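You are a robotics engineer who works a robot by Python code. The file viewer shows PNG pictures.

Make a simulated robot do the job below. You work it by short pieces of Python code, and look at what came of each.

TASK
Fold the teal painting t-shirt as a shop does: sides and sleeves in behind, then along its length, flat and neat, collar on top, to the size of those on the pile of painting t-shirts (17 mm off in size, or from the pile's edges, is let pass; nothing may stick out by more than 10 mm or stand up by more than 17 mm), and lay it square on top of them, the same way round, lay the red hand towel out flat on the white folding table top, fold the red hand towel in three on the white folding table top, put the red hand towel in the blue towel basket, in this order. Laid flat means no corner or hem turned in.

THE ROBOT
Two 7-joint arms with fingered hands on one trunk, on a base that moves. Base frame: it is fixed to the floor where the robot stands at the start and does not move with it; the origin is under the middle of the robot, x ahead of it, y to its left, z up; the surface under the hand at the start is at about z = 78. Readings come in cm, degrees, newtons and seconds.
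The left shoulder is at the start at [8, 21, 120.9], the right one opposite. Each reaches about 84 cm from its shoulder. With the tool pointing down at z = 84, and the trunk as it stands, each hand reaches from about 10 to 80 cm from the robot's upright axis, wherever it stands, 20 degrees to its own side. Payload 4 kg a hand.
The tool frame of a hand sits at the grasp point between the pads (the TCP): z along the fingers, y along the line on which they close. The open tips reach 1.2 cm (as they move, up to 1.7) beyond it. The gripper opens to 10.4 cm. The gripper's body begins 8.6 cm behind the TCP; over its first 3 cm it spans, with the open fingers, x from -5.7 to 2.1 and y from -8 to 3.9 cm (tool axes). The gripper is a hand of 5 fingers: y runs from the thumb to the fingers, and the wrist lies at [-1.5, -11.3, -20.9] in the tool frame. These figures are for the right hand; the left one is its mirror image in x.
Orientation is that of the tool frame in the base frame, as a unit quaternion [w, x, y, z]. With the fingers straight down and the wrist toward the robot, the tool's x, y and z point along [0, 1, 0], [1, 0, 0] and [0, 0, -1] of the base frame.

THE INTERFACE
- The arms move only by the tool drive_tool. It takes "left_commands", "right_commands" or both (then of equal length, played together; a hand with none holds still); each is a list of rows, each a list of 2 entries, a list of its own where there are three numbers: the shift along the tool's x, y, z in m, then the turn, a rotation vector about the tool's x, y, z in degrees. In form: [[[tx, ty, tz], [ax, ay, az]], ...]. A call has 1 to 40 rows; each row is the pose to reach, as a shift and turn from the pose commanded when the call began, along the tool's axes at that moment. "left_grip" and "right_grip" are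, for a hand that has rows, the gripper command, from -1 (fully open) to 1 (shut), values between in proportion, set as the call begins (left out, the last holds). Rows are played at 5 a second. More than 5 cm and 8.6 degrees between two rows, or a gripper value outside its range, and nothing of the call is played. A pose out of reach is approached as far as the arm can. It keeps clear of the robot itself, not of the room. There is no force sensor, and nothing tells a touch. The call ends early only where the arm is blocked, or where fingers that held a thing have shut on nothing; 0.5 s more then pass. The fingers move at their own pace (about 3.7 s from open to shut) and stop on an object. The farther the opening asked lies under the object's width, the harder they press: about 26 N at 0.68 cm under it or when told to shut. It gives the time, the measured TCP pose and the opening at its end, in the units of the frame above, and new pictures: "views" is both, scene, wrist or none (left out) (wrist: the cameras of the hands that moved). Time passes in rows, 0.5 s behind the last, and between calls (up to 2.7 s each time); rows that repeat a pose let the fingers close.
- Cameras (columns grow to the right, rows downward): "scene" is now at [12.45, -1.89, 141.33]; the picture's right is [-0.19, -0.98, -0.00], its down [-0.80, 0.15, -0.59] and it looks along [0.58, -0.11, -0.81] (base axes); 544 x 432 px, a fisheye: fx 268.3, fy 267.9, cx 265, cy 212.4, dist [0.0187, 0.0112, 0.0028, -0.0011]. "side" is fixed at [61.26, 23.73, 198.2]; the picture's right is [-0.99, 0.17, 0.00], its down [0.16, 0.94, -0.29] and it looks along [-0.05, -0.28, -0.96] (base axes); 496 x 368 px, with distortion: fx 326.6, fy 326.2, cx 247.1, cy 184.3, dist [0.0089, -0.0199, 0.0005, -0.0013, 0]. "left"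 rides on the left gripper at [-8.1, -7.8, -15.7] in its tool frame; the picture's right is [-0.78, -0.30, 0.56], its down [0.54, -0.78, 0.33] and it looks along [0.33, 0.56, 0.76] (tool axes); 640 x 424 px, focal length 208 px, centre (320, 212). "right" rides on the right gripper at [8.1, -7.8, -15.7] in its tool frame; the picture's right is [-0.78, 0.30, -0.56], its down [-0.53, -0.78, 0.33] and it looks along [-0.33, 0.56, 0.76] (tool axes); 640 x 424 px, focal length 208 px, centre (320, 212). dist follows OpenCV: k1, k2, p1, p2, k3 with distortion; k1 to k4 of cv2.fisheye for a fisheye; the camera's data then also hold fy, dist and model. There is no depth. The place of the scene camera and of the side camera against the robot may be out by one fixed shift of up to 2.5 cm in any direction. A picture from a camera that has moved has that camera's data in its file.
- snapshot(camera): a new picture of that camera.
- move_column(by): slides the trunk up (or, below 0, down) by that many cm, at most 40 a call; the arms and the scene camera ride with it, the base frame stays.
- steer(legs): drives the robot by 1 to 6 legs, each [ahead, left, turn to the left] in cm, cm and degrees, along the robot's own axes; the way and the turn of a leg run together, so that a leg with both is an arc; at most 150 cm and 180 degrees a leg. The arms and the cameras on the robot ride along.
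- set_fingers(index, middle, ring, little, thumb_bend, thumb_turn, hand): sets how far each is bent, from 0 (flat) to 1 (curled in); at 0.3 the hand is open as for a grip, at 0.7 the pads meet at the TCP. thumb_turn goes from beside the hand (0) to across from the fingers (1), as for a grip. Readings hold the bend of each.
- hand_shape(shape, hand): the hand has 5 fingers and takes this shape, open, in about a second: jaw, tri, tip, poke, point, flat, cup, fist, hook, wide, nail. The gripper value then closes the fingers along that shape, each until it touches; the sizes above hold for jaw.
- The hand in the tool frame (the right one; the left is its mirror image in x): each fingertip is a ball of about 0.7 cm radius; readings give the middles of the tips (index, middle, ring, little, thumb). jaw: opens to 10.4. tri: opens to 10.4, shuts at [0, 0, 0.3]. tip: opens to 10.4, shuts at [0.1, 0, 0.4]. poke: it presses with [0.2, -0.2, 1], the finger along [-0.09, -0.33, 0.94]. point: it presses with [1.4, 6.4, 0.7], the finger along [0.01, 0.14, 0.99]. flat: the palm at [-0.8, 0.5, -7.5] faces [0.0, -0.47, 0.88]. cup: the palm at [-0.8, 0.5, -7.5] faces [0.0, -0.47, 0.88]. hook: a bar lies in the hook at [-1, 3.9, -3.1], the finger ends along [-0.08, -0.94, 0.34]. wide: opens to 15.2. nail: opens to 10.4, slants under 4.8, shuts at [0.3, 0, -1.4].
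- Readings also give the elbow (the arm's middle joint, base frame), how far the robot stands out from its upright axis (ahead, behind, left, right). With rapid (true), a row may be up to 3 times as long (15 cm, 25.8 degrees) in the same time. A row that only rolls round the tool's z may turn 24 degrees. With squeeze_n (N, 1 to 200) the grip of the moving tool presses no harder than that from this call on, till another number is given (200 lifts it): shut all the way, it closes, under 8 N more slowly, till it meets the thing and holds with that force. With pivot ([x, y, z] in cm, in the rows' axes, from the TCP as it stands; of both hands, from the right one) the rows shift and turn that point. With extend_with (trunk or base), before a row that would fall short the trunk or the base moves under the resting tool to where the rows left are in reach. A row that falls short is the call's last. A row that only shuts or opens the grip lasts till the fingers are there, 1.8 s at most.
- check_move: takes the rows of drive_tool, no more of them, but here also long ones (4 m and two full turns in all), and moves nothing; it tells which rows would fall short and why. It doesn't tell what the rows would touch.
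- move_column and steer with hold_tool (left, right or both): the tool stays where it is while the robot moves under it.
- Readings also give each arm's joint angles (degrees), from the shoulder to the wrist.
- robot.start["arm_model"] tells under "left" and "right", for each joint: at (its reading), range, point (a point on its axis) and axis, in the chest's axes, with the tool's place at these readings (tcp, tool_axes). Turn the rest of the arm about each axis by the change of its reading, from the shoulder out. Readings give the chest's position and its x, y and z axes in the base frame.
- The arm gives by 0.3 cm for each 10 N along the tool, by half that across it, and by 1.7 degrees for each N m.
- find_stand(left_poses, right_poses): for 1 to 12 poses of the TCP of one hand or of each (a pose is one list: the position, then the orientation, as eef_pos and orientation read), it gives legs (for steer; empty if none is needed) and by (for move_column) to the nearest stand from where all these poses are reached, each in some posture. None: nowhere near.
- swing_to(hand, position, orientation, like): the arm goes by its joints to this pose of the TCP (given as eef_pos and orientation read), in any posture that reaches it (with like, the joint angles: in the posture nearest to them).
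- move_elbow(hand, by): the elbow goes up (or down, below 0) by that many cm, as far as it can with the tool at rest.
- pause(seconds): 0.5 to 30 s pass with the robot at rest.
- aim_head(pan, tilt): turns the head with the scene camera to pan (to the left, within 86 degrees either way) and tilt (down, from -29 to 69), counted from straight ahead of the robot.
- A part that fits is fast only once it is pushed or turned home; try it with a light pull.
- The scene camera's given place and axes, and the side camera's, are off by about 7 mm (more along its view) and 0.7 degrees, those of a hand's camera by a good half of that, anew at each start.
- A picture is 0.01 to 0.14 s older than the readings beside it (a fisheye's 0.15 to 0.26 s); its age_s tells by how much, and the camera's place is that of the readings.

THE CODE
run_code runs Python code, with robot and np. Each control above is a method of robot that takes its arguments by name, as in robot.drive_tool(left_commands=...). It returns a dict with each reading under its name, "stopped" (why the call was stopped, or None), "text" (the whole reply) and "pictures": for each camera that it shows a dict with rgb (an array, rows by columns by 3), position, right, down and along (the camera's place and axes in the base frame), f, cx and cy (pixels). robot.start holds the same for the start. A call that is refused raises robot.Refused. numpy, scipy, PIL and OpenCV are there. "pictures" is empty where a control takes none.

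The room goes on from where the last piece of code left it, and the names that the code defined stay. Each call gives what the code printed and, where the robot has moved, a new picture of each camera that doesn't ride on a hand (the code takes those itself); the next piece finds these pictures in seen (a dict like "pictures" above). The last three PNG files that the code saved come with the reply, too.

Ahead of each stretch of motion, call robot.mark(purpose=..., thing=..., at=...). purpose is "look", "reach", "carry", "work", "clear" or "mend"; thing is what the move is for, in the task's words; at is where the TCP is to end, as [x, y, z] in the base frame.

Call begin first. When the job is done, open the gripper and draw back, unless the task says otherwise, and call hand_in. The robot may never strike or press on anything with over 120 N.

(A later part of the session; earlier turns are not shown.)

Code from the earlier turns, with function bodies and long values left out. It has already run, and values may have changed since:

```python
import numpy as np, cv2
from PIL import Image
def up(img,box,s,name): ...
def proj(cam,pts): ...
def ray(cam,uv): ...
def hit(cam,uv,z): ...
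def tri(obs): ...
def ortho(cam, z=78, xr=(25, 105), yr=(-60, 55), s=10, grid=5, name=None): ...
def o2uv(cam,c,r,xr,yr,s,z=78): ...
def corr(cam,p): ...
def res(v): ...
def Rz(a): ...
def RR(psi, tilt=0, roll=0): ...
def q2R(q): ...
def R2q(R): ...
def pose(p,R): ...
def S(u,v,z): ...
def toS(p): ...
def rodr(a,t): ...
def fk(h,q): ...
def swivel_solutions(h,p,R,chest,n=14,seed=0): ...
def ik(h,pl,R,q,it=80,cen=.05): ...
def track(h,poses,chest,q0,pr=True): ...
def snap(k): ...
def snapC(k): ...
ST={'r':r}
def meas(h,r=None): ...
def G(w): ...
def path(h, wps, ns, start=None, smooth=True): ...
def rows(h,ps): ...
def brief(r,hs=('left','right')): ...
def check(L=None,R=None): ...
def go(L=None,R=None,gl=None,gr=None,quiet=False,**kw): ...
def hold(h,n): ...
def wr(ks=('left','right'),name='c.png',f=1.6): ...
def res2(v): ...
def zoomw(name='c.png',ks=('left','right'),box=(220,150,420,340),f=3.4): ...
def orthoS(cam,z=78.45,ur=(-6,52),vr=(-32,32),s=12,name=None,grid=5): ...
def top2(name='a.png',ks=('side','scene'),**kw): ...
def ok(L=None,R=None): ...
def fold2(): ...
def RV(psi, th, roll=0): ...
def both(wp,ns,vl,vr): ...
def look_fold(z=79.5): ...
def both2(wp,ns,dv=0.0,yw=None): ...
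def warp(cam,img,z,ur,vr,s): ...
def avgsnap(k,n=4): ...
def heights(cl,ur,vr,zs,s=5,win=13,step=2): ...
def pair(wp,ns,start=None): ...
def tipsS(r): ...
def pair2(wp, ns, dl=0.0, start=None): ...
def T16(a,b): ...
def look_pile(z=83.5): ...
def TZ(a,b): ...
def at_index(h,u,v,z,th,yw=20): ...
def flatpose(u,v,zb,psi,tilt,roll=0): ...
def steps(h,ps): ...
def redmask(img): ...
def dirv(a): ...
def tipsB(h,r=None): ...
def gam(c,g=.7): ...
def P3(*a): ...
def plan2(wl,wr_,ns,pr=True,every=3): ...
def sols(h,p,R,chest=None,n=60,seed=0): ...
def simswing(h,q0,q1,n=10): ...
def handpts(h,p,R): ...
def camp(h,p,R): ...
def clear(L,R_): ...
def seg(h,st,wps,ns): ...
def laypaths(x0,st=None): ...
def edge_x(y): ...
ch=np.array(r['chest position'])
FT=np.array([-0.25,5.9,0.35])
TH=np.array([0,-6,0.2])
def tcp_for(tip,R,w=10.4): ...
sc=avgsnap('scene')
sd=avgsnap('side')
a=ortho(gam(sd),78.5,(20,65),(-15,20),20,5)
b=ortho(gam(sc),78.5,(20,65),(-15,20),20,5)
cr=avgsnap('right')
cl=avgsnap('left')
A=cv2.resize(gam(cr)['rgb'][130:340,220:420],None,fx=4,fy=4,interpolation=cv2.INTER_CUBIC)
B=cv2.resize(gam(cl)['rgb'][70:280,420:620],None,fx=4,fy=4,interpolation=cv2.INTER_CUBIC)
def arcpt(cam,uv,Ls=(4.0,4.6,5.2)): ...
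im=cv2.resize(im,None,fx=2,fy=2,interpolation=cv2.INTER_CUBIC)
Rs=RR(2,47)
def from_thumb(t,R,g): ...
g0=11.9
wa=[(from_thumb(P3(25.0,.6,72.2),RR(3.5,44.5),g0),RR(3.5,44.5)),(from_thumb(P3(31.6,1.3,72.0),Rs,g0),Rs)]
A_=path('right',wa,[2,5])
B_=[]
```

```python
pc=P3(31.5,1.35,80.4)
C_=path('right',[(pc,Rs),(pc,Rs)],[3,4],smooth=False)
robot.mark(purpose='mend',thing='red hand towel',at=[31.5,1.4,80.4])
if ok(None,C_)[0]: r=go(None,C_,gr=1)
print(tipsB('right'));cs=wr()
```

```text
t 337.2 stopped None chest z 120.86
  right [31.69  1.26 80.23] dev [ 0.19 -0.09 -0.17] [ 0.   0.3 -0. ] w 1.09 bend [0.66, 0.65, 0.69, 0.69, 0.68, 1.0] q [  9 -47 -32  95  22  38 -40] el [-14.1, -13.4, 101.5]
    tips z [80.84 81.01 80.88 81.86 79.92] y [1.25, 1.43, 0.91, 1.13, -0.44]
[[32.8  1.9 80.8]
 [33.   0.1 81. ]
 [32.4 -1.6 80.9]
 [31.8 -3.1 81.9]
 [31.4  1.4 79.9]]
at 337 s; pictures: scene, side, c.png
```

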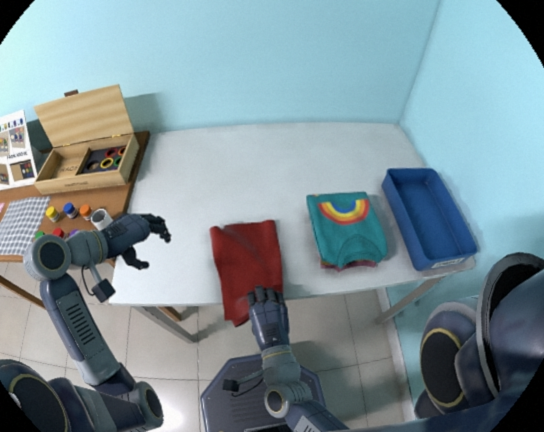

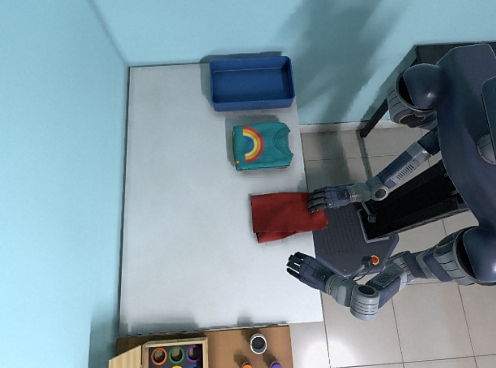

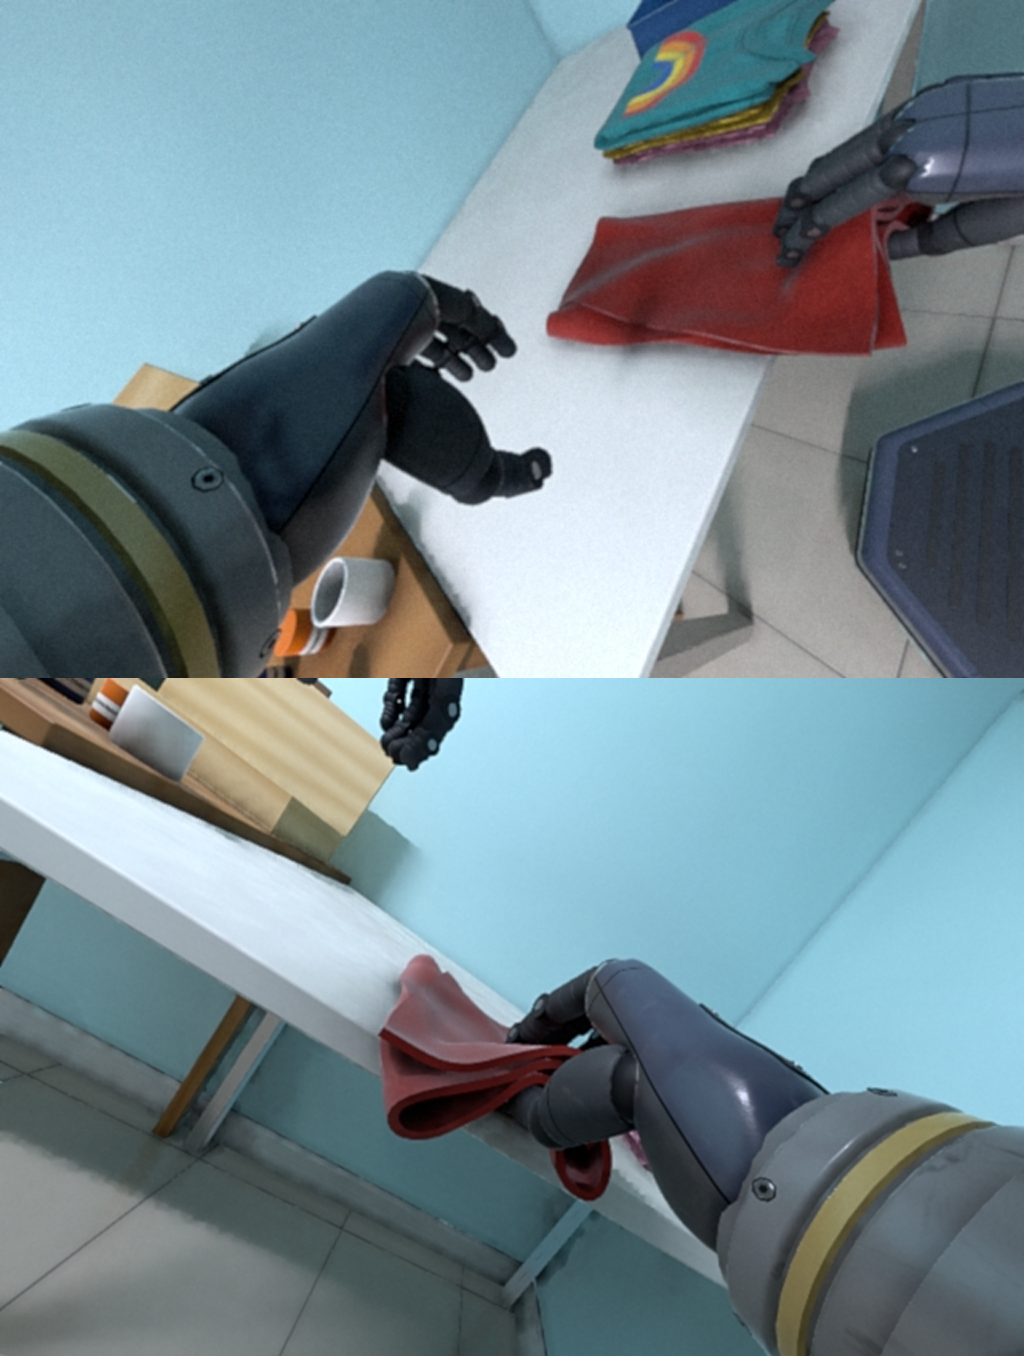

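```python
Rh=RR(2,32)
U_=path('right',[(P3(33.5,1.2,88),RR(2,45)),(P3(41,.8,98),RR(2,38)),(P3(48,.4,104),Rh),(P3(49,.4,108),Rh)],[4,5,4,3])
print(steps('right',U_),ok(None,U_))
track('right',U_[1::2],ch,ST['r']['right_joint angles'])
robot.mark(purpose='mend',thing='red hand towel',at=[49,.4,108])
if ok(None,U_)[0]: r=go(None,U_)
cs=wr()
```

```text
(np.float64(2.66), np.float64(1.5)) (True, 'every row is in reach')
r [32.  1. 84.] err 0.0 [-10 -41 -33 104  56  43 -67] elbow [-12. -21.  99.] margin 24@2
r [34.  1. 88.] err 0.0 [-21 -36 -32 112  74  48 -85] elbow [ -9. -24.  98.] margin 29@2
r [36.  1. 92.] err 0.0 [ -21  -32  -32  121   92   48 -105] elbow [ -7. -23.  96.] margin 25@4
r [39.  1. 96.] err 0.0 [ -26  -19  -27  127  114   57 -125] elbow [ -1. -22.  93.] margin 19@4
r [ 43.   1. 100.] err 0.0 [ -28   -5  -19  129  131   66 -141] elbow [  5. -19.  91.] margin 17@4
r [ 47.   0. 103.] err 0.0 [ -11   10  -30  127  145   76 -150] elbow [ 13. -16.  91.] margin 19@5
r [ 49.   0. 105.] err 0.0 [  -4   22  -36  125  153   86 -150] elbow [ 19. -16.  92.] margin 11@5
r [ 49.   0. 108.] err 0.0 [ -11   28  -28  125  154   91 -154] elbow [ 21. -15.  93.] margin 9@5
t 342.3 stopped None chest z 120.88
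  right [ 49.26   0.32 107.85] dev [ 0.26 -0.08 -0.15] [-0.1 -0.1  0.3] w 0.39 bend [0.65, 0.68, 0.71, 0.71, 0.69, 1.0] q [ -10   27  -29  125  154   90 -154] el [20.9, -14.8, 93.4]
    tips z [108.28 108.09 107.97 109.15 107.42] y [1.34, 1.06, 0.41, 0.58, -0.59]
at 343 s; pictures: scene, side, c.png
```

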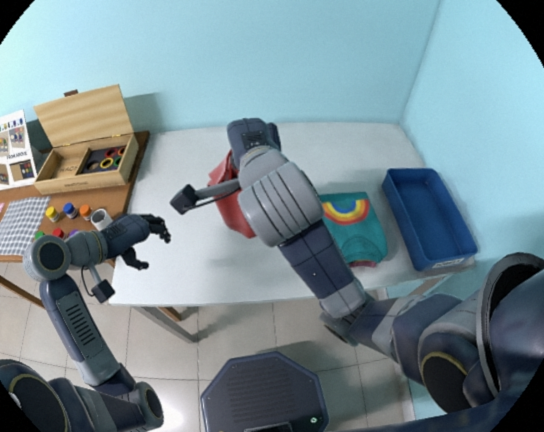

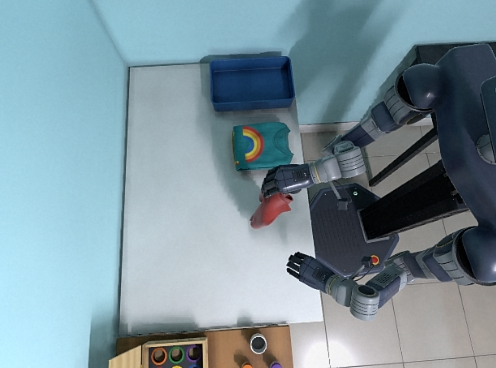

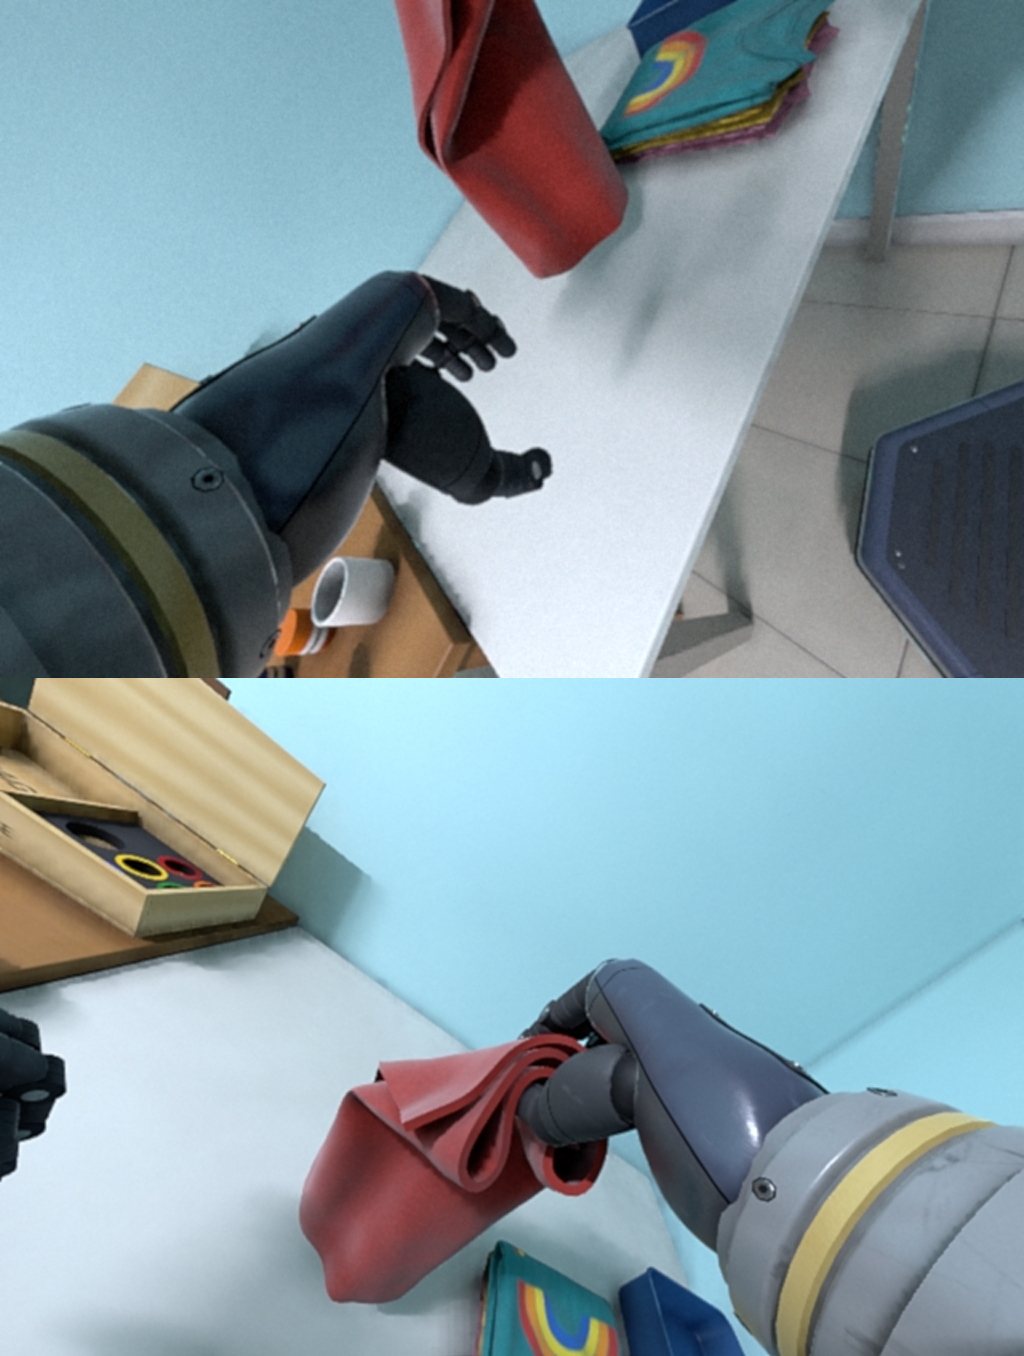

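```python
cr=avgsnap('right');cl=avgsnap('left');sc=avgsnap('scene');sd=avgsnap('side')
A=cv2.resize(gam(cr)['rgb'][200:410,170:400],None,fx=3.5,fy=3.5,interpolation=cv2.INTER_CUBIC)
B=cv2.resize(gam(cl)['rgb'][0:210,210:440],None,fx=3.5,fy=3.5,interpolation=cv2.INTER_CUBIC)
Image.fromarray(np.hstack([A,B])).save('a.png')
A=cv2.resize(gam(sc)['rgb'][120:260,180:320],None,fx=5,fy=5,interpolation=cv2.INTER_CUBIC)
B=cv2.resize(gam(sd)['rgb'][150:250,220:320],None,fx=7,fy=7,interpolation=cv2.INTER_CUBIC)
Image.fromarray(np.hstack([A,B])).save('b.png')
print(cl['position'],cr['position'],tipsB('right'))
```

```text
[ 27.91764037  22.74666818 106.49047937] [ 33.7271724    8.05029659 117.13485865] [[ 50.6   0.5 108.3]
 [ 50.4  -0.7 108.1]
 [ 49.8  -2.3 108. ]
 [ 49.3  -4.  109.2]
 [ 48.8   0.3 107.4]]
at 346 s; pictures: a.png, b.png
```

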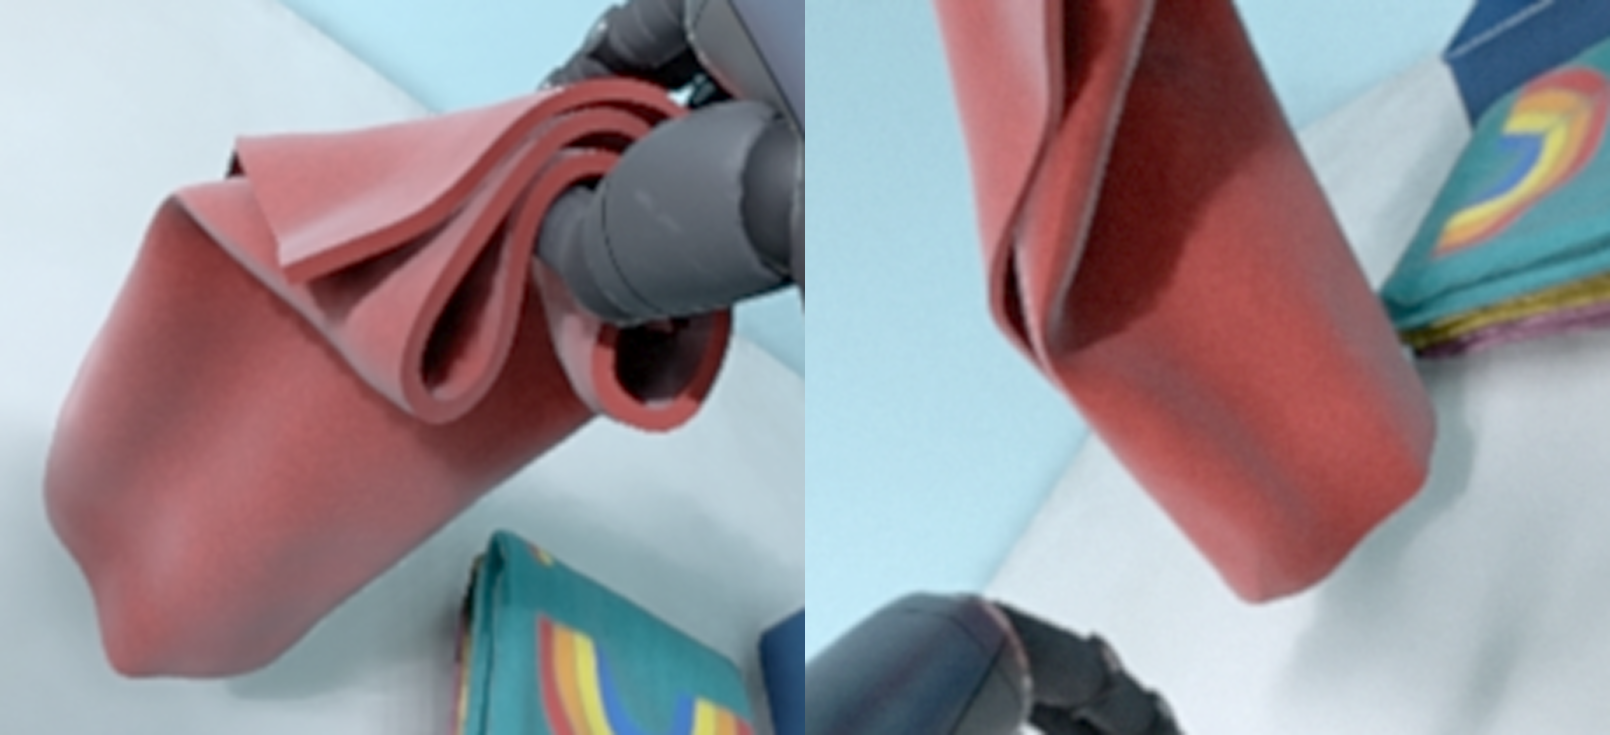

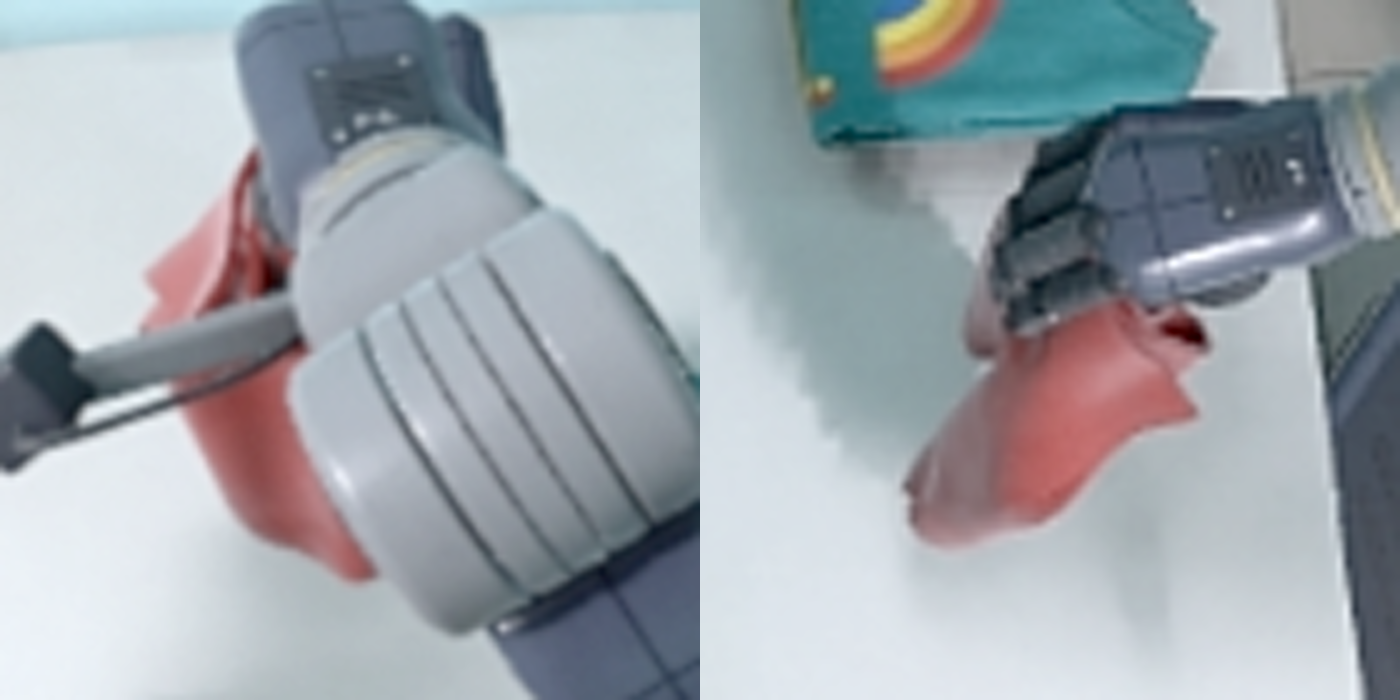

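```python
def rp(u,v): return (170+u/3.5,200+v/3.5)
def lp(u,v): return (210+(u-805)/3.5,v/3.5)
for nm,a,b in (('kink',rp(178,195),lp(1050,360)),('F2kink',rp(237,140),lp(995,310)),('cusp-a',rp(118,675),lp(1425,480)),('cusp-b',rp(118,675),lp(1255,600)),('left-b',rp(50,500),lp(1255,600)),('right-a',rp(265,670),lp(1425,480))):
    X,e=tri([(cr,a),(cl,b)]);print(nm,X.round(1),e)
print(ST['r']['text'])
```

```text
kink [ 50.9   7.2 100. ] [array([0.1, 1. ]), array([-0.9,  0.1])]
F2kink [ 52.    6.7 102. ] [array([0. , 0.5]), array([-0.4,  0. ])]
cusp-a [46.  -0.2 85.3] [array([-0. ,  0.1]), array([-0.,  0.])]
cusp-b [47.6  4.2 87.5] [array([-20.4, -36.6]), array([ 22.5, -21. ])]
left-b [51.3  5.5 85.3] [array([ -1.7, -12. ]), array([ 8.2, -3.5])]
right-a [50.9 -7.7 78.6] [array([-0.7, -5.9]), array([ 3.8, -1.7])]
time: 342.3
left_eef_pos: [41.25, 20.87, 92.87]
left_orientation: [0.094, 0.918, 0.382, 0.038]
left_grip_width: 5.57
left_shape: jaw
left_bend: [0.49, 0.49, 0.48, 0.49, 0.49, 1.0]
left_fingertips: [[-0.68, 3.46, 0.38], [1.03, 3.55, 0.4], [2.82, 3.55, 0.09], [4.28, 3.84, -1.15], [0.02, -3.6, 0.28]]
left_joint angles: [25.9, 6.7, -10.4, 122.0, 42.4, -96.5, -42.9]
left_elbow: [9.7, 27.1, 90.9]
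right_eef_pos: [49.26, 0.32, 107.85]
right_orientation: [0.192, 0.666, 0.693, 0.199]
right_grip_width: 0.39
right_shape: jaw
right_bend: [0.65, 0.68, 0.71, 0.71, 0.69, 1.0]
right_fingertips: [[0.09, 1.34, 0.33], [-1.1, 1.06, 0.38], [-2.65, 0.41, 0.12], [-4.35, 0.58, -1.17], [-0.04, -0.59, 0.14]]
right_joint angles: [-9.6, 27.3, -28.9, 125.2, 154.5, 90.2, -153.9]
right_elbow: [20.9, -14.8, 93.4]
right joints allow a turn about the tool's z of: [210.0, -10.0]
trunk travel left (down, up): [-58.4, 25.6]
robot x, y, heading: [0.46, 4.86, 0.5]
stands out: [52.0, 27.0, 33.0, 28.0]
chest position: [0.87, 5.06, 120.88]
chest axes: [[1.0, 0.0066, -0.0021], [-0.0066, 1.0, -0.0005], [0.0021, 0.0005, 1.0]]
head pan, tilt: [-10.7, 54.0]
at 346 s; pictures: none, as the robot has not moved
```

```python
S_=[(P3(*p),RR(psi,t)) for p,psi,t in (((51,.4,113),6,32),((53,.4,118),10,34),((47,.4,106.5),10,28),((47,.4,106.5),10,28),((54,.4,118),10,34),((54,.4,118),10,34),((47,.4,106.5),10,28),((47,.4,106.5),10,28),((50,.4,108),10,30),((50,.4,108),10,30))]
print(steps('right',S_),ok(None,S_))
track('right',S_,ch,ST['r']['right_joint angles'])
```

```text
(np.float64(13.46), np.float64(6.0)) (False, 'right hand would fall short: row 2, 3, 5, 6, 7 (row 2: joint 5, 7 at its end (1 is at the shoulder); short by 1.8 cm and 2.0 degrees; another posture of the arm reaches the last pose; with extend_with the robot looks for a place from which the rows are in reach)')
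r [ 51.   0. 113.] err 0.0 [ -15   39  -16  122  163   95 -163] elbow [ 26. -12.  96.] margin 0@5
r [ 53.   0. 118.] err 1.9 [ -22   48   -3  118  164   96 -172] elbow [28. -8. 99.] margin 0@5
r [ 47.   0. 106.] err 0.9 [  -8   24  -26  129  164   91 -161] elbow [ 19. -15.  93.] margin 0@5
r [ 47.   0. 106.] err 1.0 [  -7   25  -26  129  164   91 -161] elbow [ 20. -15.  93.] margin 0@5
r [ 54.   0. 118.] err 2.2 [ -22   49   -2  116  164   94 -172] elbow [ 28.  -8. 100.] margin 0@5
r [ 54.   0. 118.] err 2.2 [ -22   49   -2  116  164   94 -172] elbow [ 28.  -8. 100.] margin 0@5
r [ 47.   0. 106.] err 0.9 [  -8   24  -26  129  164   91 -161] elbow [ 19. -15.  93.] margin 0@5
r [ 47.   0. 106.] err 1.0 [  -7   25  -26  129  164   91 -161] elbow [ 20. -15.  93.] margin 0@5
r [ 50.   0. 108.] err 1.8 [ -12   28  -18  125  164   87 -164] elbow [ 21. -14.  93.] margin 0@5
r [ 50.   0. 108.] err 1.8 [ -12   28  -18  125  164   87 -164] elbow [ 21. -14.  93.] margin 0@5
at 346 s; pictures: scene, side
```

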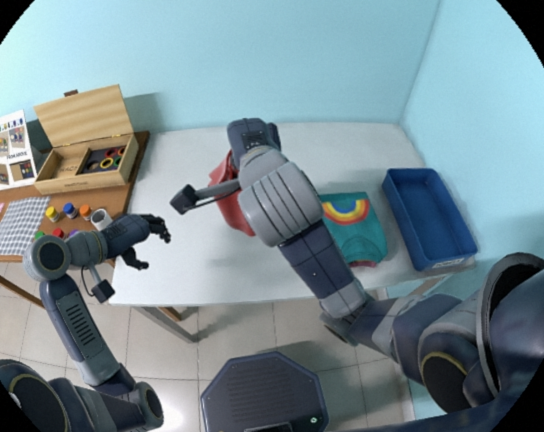

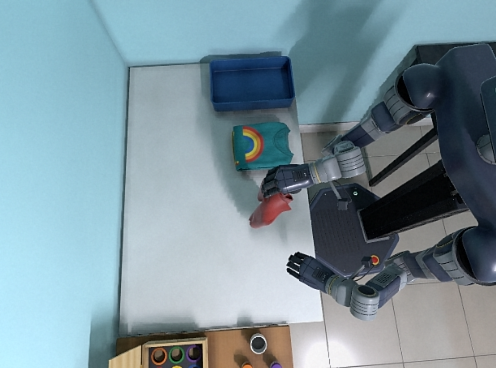

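```python
ch2=ch+[0,0,12]
Rt=RR(-2,22);Rb=RR(-2,16)
top=P3(48.5,2.0,119);bot=P3(48.5,-1.5,105.5)
seq=[(top,Rt),(bot,Rb),(top,Rt),(top,Rt),(bot,Rb),(top,Rt),(top,Rt),(bot,Rb),(top,Rt),(top,Rt),(P3(50,.4,112),Rt),(P3(50,.4,109),Rt)]
track('right',seq[:3],ch2,ST['r']['right_joint angles'])
robot.mark(purpose='mend',thing='red hand towel',at=[50,.4,109])
r=robot.move_column(by=12);ST['r']=r;CMD={h:meas(h) for h in('left','right')};brief(r)
print(steps('right',seq),ok(None,seq))
```

```text
r [ 48.   2. 119.] err 0.0 [ -39   34    0  118  146   98 -162] elbow [ 20.  -7. 107.] margin 10@7
r [ 48.  -2. 106.] err 0.0 [ -26   11   -5  115  155   80 -153] elbow [ 12. -14. 103.] margin 9@5
r [ 48.   2. 119.] err 0.0 [ -40   34    1  118  145   98 -162] elbow [ 20.  -6. 107.] margin 9@7
t 348.4 stopped None chest z 132.83
  left [ 41.26  20.87 104.77] dev [0. 0. 0.] [0. 0. 0.] w 5.57 bend [0.49, 0.49, 0.48, 0.49, 0.49, 1.0] q [ 28   7 -12 122  42 -96 -43] el [9.6, 27.2, 102.8]
    tips z [105.1  105.09 105.39 106.66 103.77] y [3.46, 3.55, 3.55, 3.84, -3.6]
  right [ 49.31   0.28 119.72] dev [0. 0. 0.] [0. 0. 0.] w 0.39 bend [0.65, 0.68, 0.71, 0.71, 0.69, 1.0] q [ -10   28  -29  125  155   91 -154] el [21.0, -14.8, 105.4]
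    tips z [120.14 119.95 119.83 121.02 119.29] y [1.34, 1.06, 0.41, 0.58, -0.59]
(np.float64(13.95), np.float64(10.48)) (True, 'every row is in reach')
at 349 s; pictures: scene, side
```

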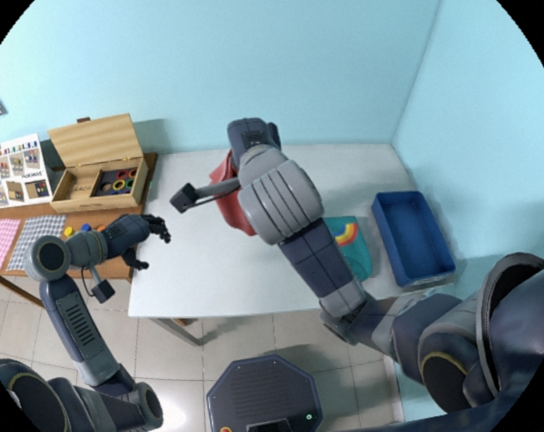

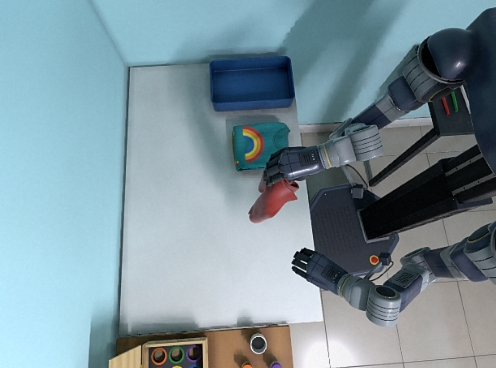

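```python
top=P3(48.5,2.6,119.3);bot=P3(48.5,0.4,105.5)
seq=[(bot,Rb),(bot,Rb),(top,Rt),(top,Rt),(bot,Rb),(bot,Rb),(top,Rt),(top,Rt),(bot,Rb),(bot,Rb),(top,Rt),(top,Rt),(P3(49.5,1.5,112),Rt),(P3(50,1.5,110),Rt)]
print(steps('right',seq),ok(None,seq))
if ok(None,seq)[0]: r=go(None,seq,rapid=True)
cr=avgsnap('right');cl=avgsnap('left')
cs=wr()
```

```text
(np.float64(14.24), np.float64(16.16)) (True, 'every row is in reach')
t 355.3 stopped None chest z 132.87
  right [ 49.99   1.52 110.24] dev [-0.01  0.02  0.24] [ 0.3 -0.2 -0.2] w 0.17 bend [0.64, 0.67, 0.71, 0.71, 0.7, 1.0] q [ -32   18   -4  115  148   82 -151] el [14.9, -12.2, 103.7]
    tips z [110.34 110.12 110.29 111.48 109.82] y [1.27, 1.05, 0.24, 0.51, -0.57]
at 358 s; pictures: scene, side, c.png
```

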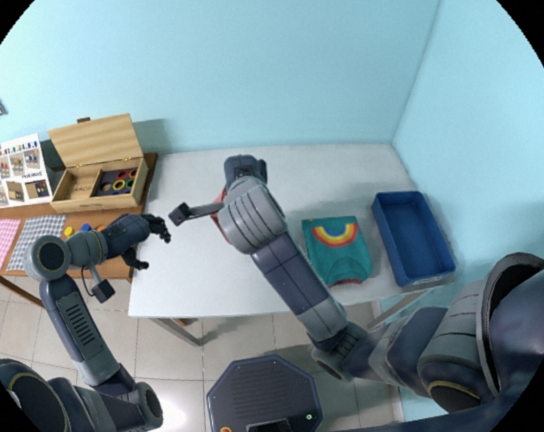

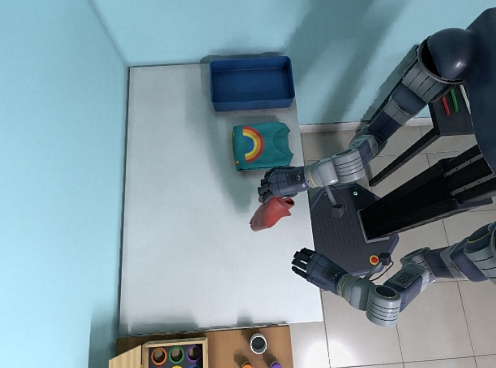

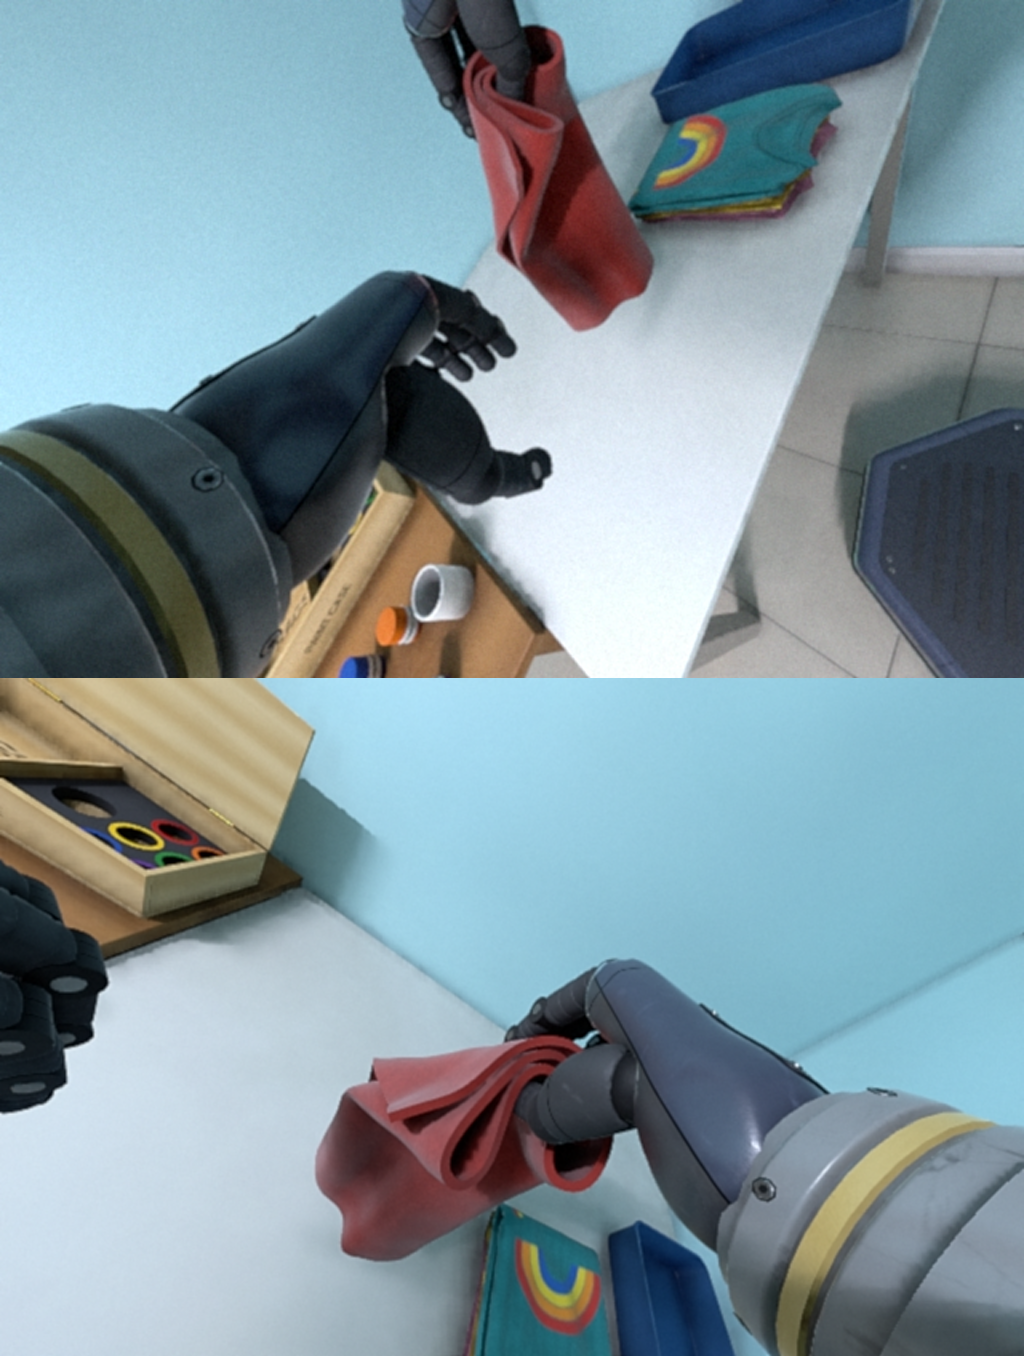

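```python
sc=avgsnap('scene');sd=avgsnap('side',8);cr=avgsnap('right',6);cl=avgsnap('left',6)
A=cv2.resize(gam(cr)['rgb'][200:390,180:400],None,fx=4,fy=4,interpolation=cv2.INTER_CUBIC)
B=cv2.resize(gam(cl)['rgb'][20:210,270:420],None,fx=4,fy=4,interpolation=cv2.INTER_CUBIC)
Image.fromarray(np.hstack([A,B])).save('a.png')
B=cv2.resize(gam(sd)['rgb'][160:245,235:320],None,fx=9,fy=9,interpolation=cv2.INTER_CUBIC)
A=cv2.resize(gam(cl)['rgb'][105:190,290:375],None,fx=9,fy=9,interpolation=cv2.INTER_CUBIC)
Image.fromarray(np.hstack([A,B])).save('b.png')
```

```text
at 358 s; pictures: a.png, b.png
```

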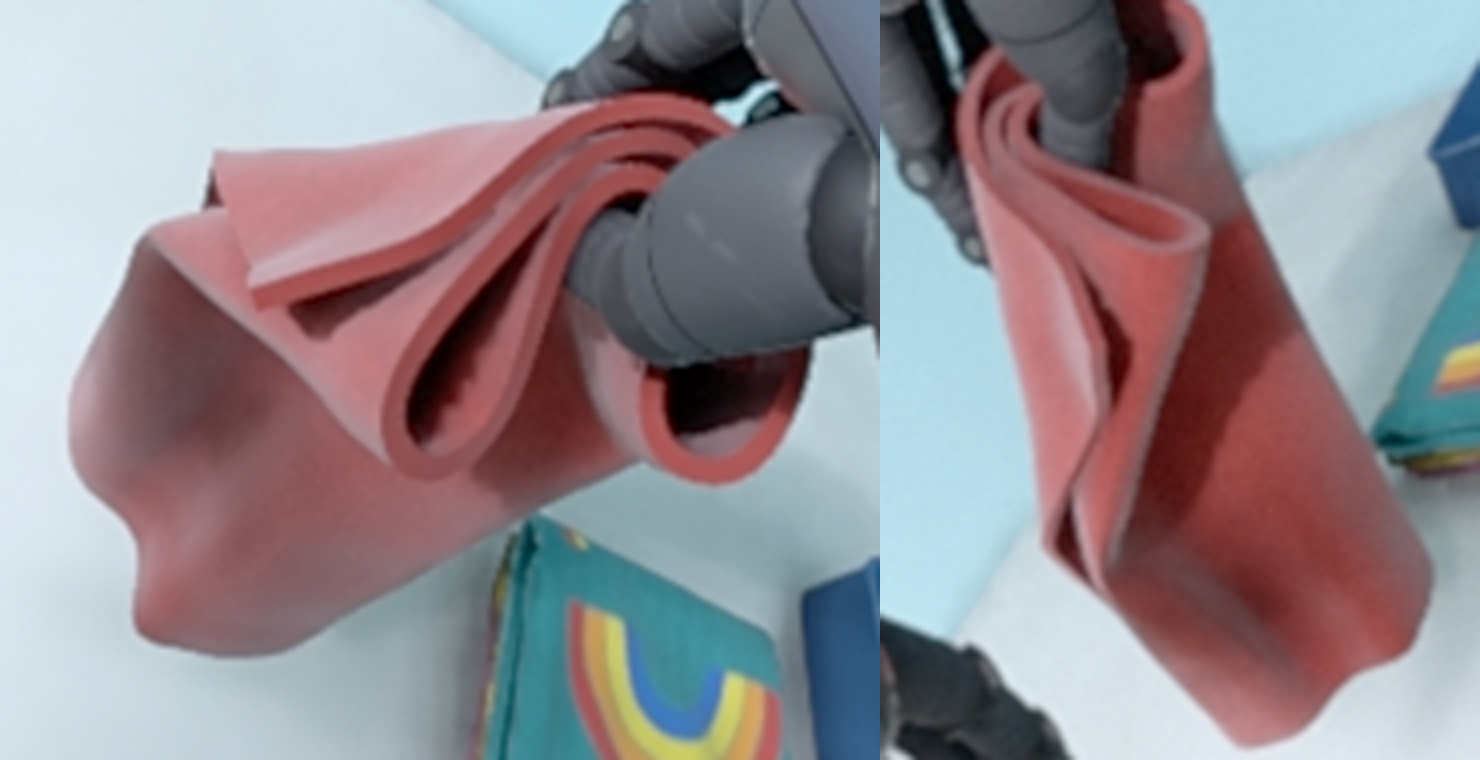

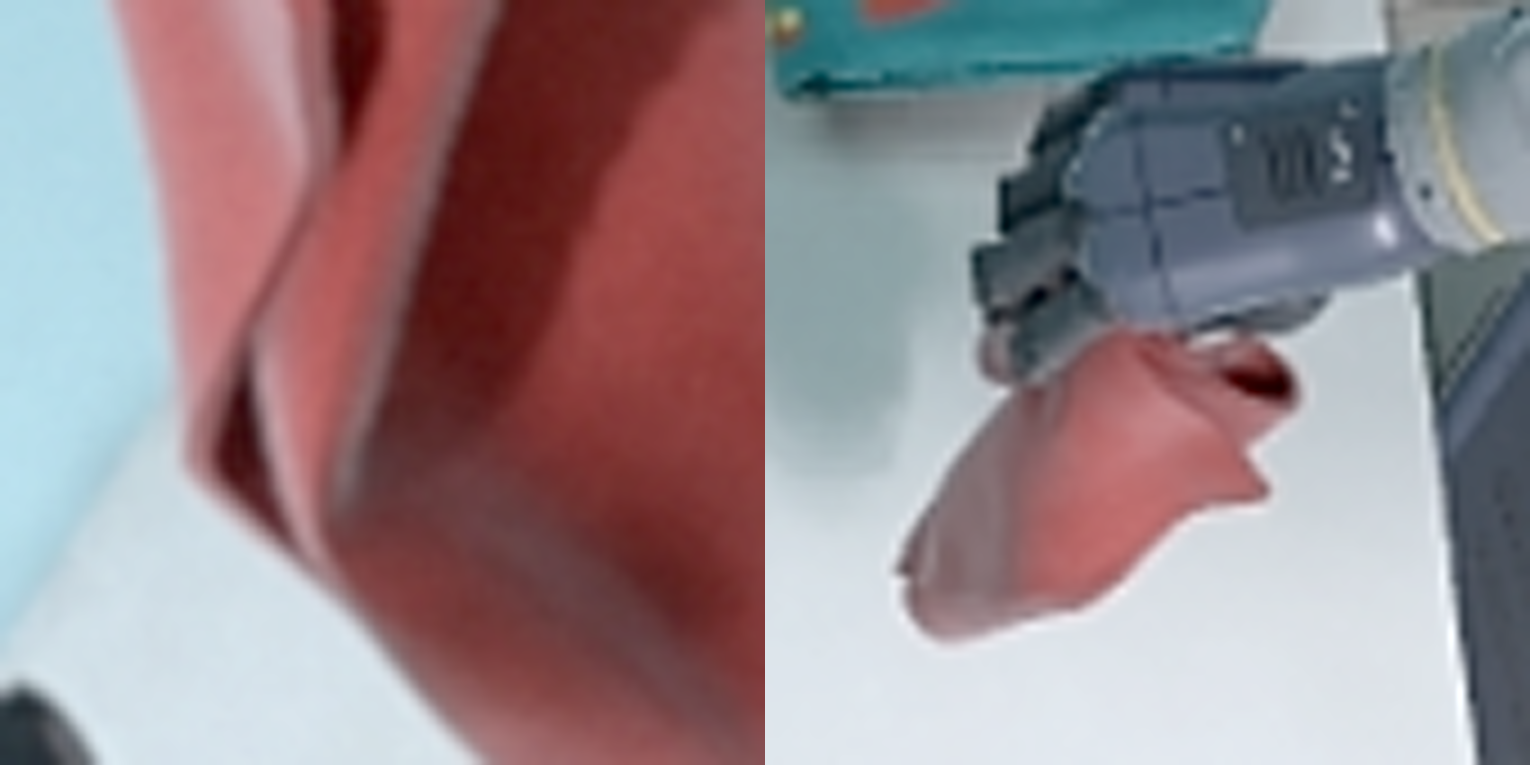

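```python
ch=np.array(ST['r']['chest position'])
wp=[(P3(62,0,105.5),RR(-4,26)),(P3(69,-.8,102.3),RR(-4,30)),(P3(65,-.5,100.3),RR(-4,32)),(P3(60.5,-.1,98.2),RR(-4,34)),(P3(55,.3,94.5),RR(-4,37)),(P3(48.5,.9,89),RR(-4,40)),(P3(43,1.3,84.2),RR(-3,42)),(P3(41,1.5,82.6),RR(-3,43))]
D_=path('right',wp,[4,4,3,2,3,3,3,2])
print(steps('right',D_),ok(None,D_))
track('right',D_[1::2],ch,ST['r']['right_joint angles'])
robot.mark(purpose='mend',thing='red hand towel',at=[41,1.5,82.6])
if ok(None,D_)[0]: r=go(None,D_)
sc=avgsnap('scene');sd=avgsnap('side')
a=ortho(gam(sd),79,(28,73),(-15,20),20,5);b=ortho(gam(sc),79,(28,73),(-15,20),20,5)
Image.fromarray(np.hstack([a,b])).save('a.png')
cs=wr()
```

```text
(np.float64(3.74), np.float64(1.12)) (True, 'every row is in reach')
r [ 57.   1. 108.] err 0.0 [ -18   22  -13  101  152   70 -148] elbow [ 18. -13. 104.] margin 11@5
r [ 62.   0. 106.] err 0.0 [ -12   26  -18   90  153   62 -143] elbow [ 20. -14. 105.] margin 11@5
r [ 67.  -1. 104.] err 0.0 [  -9   31  -19   78  152   53 -140] elbow [ 22. -14. 106.] margin 11@5
r [ 69.  -1. 102.] err 0.0 [  -9   32  -19   71  149   46 -136] elbow [ 23. -14. 107.] margin 14@5
r [ 67.  -1. 101.] err 0.0 [  -6   28  -24   75  146   46 -131] elbow [ 21. -15. 106.] margin 18@5
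r [63. -0. 99.] err 0.0 [  -3   20  -29   81  139   46 -126] elbow [ 17. -16. 104.] margin 25@5
r [59.  0. 97.] err 0.0 [  -3   11  -30   86  128   44 -118] elbow [ 13. -17. 103.] margin 35@5
r [55.  0. 94.] err 0.0 [  -5    3  -30   86  115   41 -108] elbow [  9. -17. 103.] margin 48@5
r [51.  1. 91.] err 0.0 [ -3  -5 -33  84  98  40 -91] elbow [  5. -17. 103.] margin 61@2
r [46.  1. 87.] err 0.0 [ -1 -11 -37  79  80  42 -75] elbow [  2. -17. 104.] margin 55@2
r [43.  1. 84.] err 0.0 [  0 -14 -38  74  68  45 -62] elbow [ -0. -17. 104.] margin 51@2
r [41.  2. 83.] err 0.0 [  0 -15 -39  69  63  49 -56] elbow [ -1. -17. 104.] margin 50@2
t 363.4 stopped None chest z 132.87
  right [41.12  1.6  82.71] dev [0.12 0.1  0.11] [ 0.1 -0.2 -0. ] w 0.06 bend [0.64, 0.68, 0.71, 0.71, 0.7, 1.0] q [-38 -10 -16  70  79  59 -60] el [3.4, -21.0, 103.7]
    tips z [83.18 83.03 82.76 83.89 82.28] y [1.22, 0.93, 0.21, 0.47, -0.41]
at 364 s; pictures: scene, side, a.png, c.png
```

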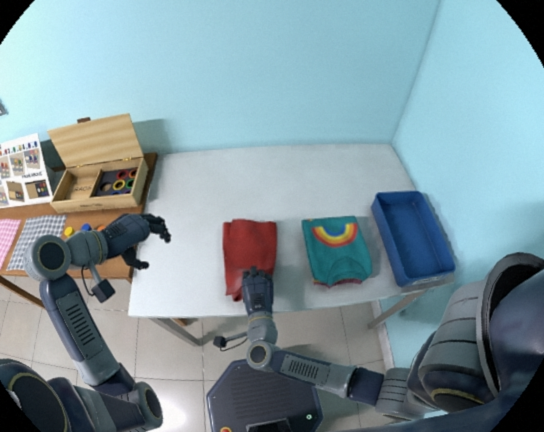

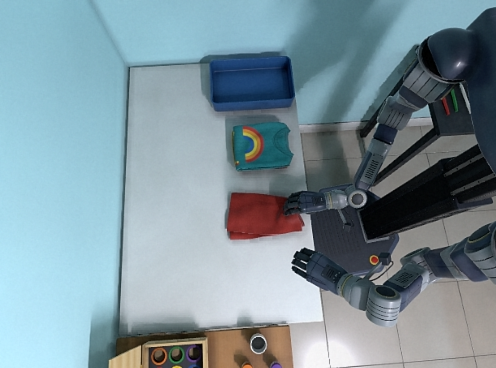

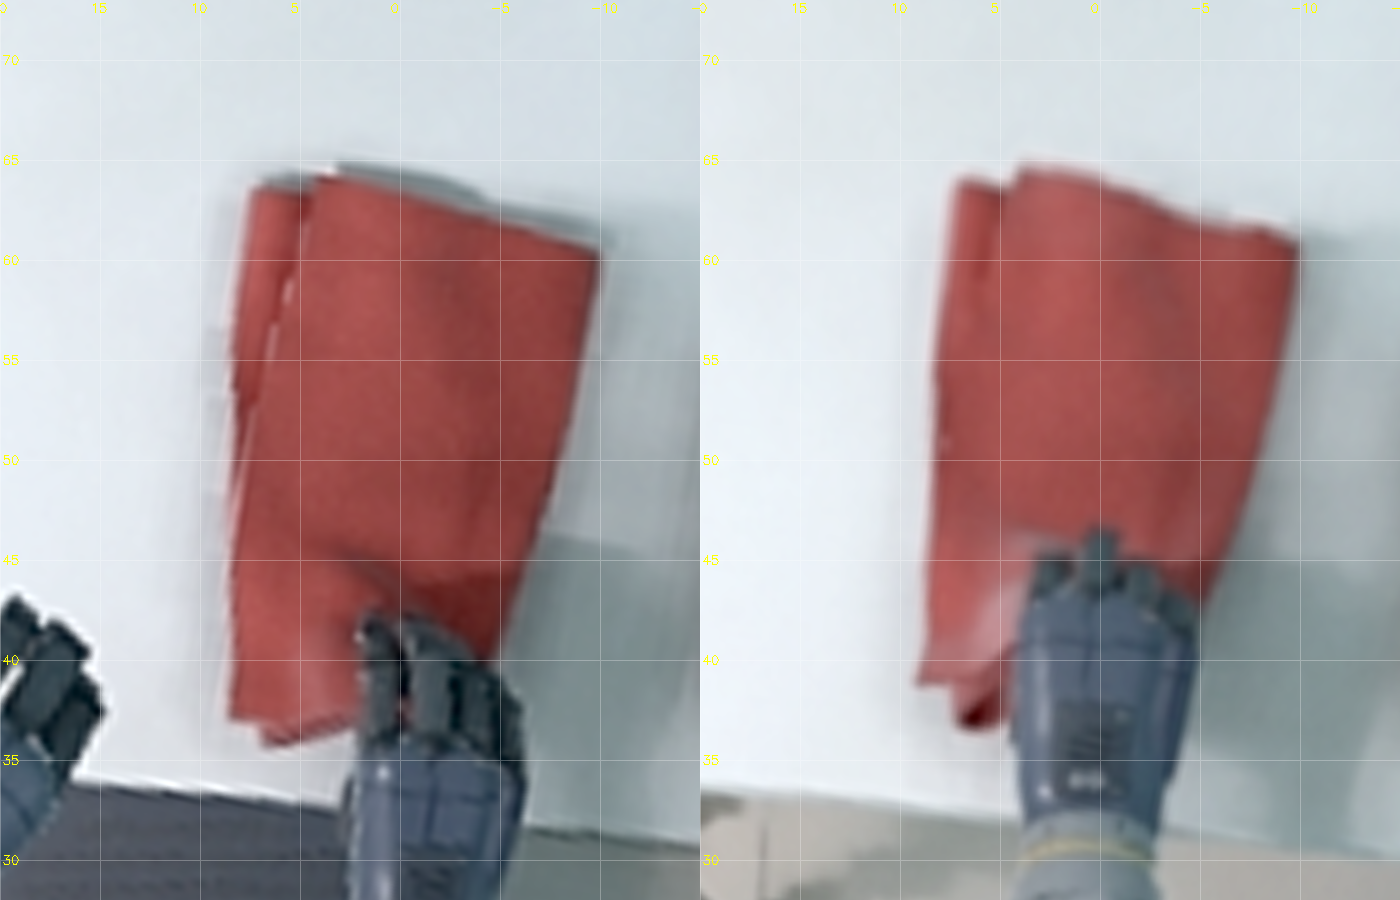

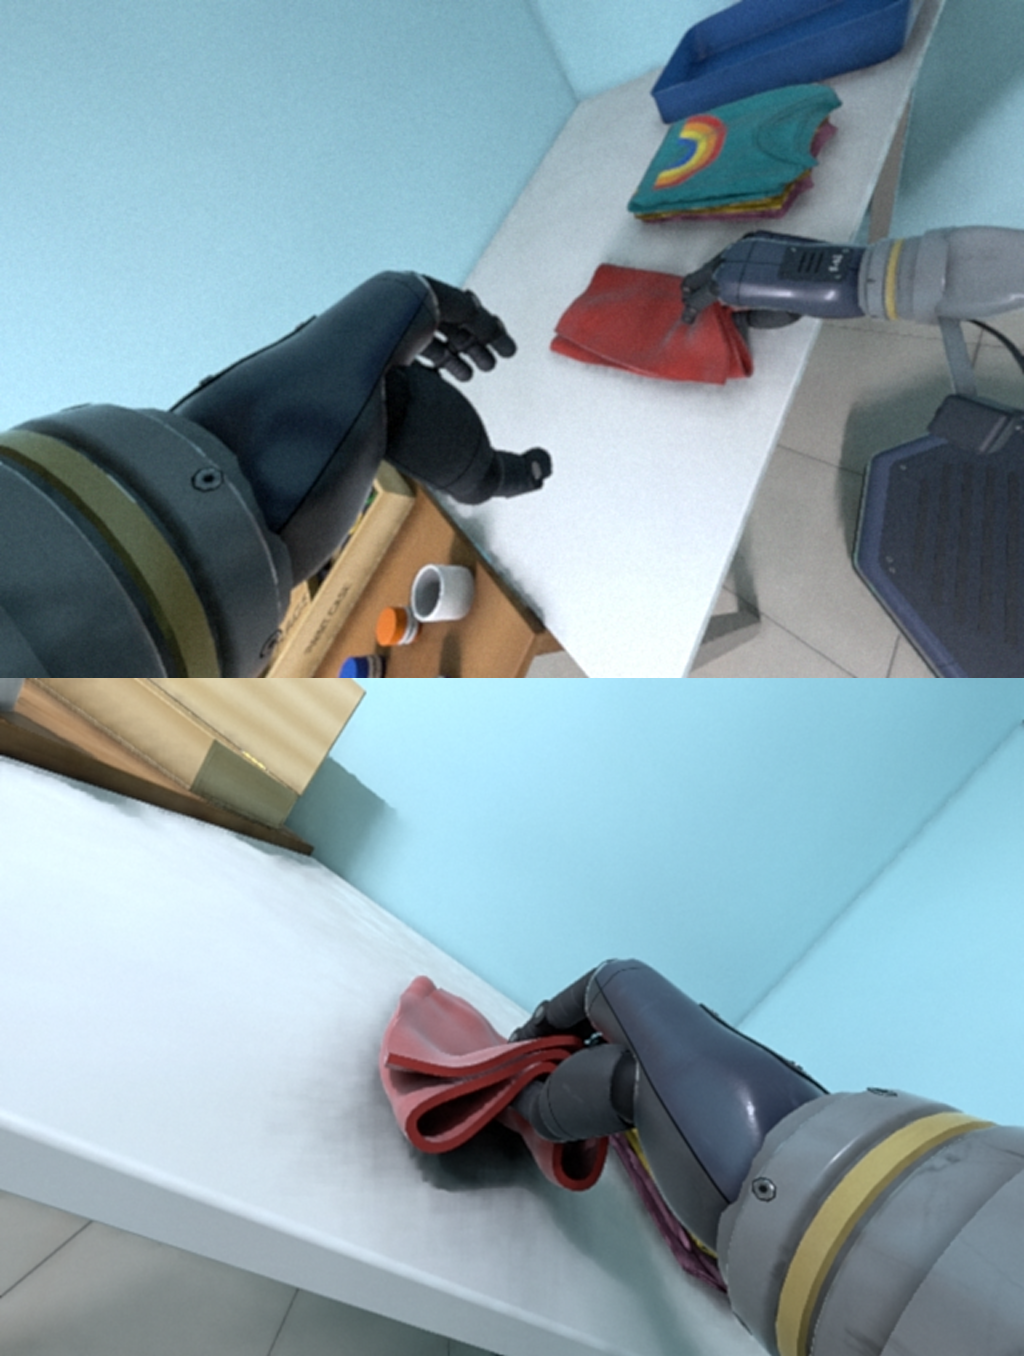

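```python
sc=avgsnap('scene',10);sd=avgsnap('side',10);cl=avgsnap('left',10);cr=avgsnap('right',6)
def enh(im):
    im=im.astype(float);m=(im[...,0]>im[...,1]*1.35)&(im[...,0]>60)
    g=cv2.GaussianBlur(im[...,0],(0,0),3);lo,hi=np.percentile(g[m],[2,98])
    o=np.clip((g-lo)/(hi-lo),0,1)*255;out=im.copy();out[m]=o[m][:,None];return out.astype(np.uint8)
ims=[enh(ortho(c,79.3,(33,68),(-13,12),20,0)) for c in (sd,sc,cl)]
Image.fromarray(np.hstack(ims)).save('a.png')
A=cv2.resize(gam(cl)['rgb'][150:250,335:485],None,fx=6,fy=6,interpolation=cv2.INTER_CUBIC)
B=cv2.resize(gam(cr)['rgb'][175:275,225:345],None,fx=6,fy=6,interpolation=cv2.INTER_CUBIC)
Image.fromarray(np.hstack([A,B])).save('b.png')
```

```text
at 364 s; pictures: a.png, b.png
```

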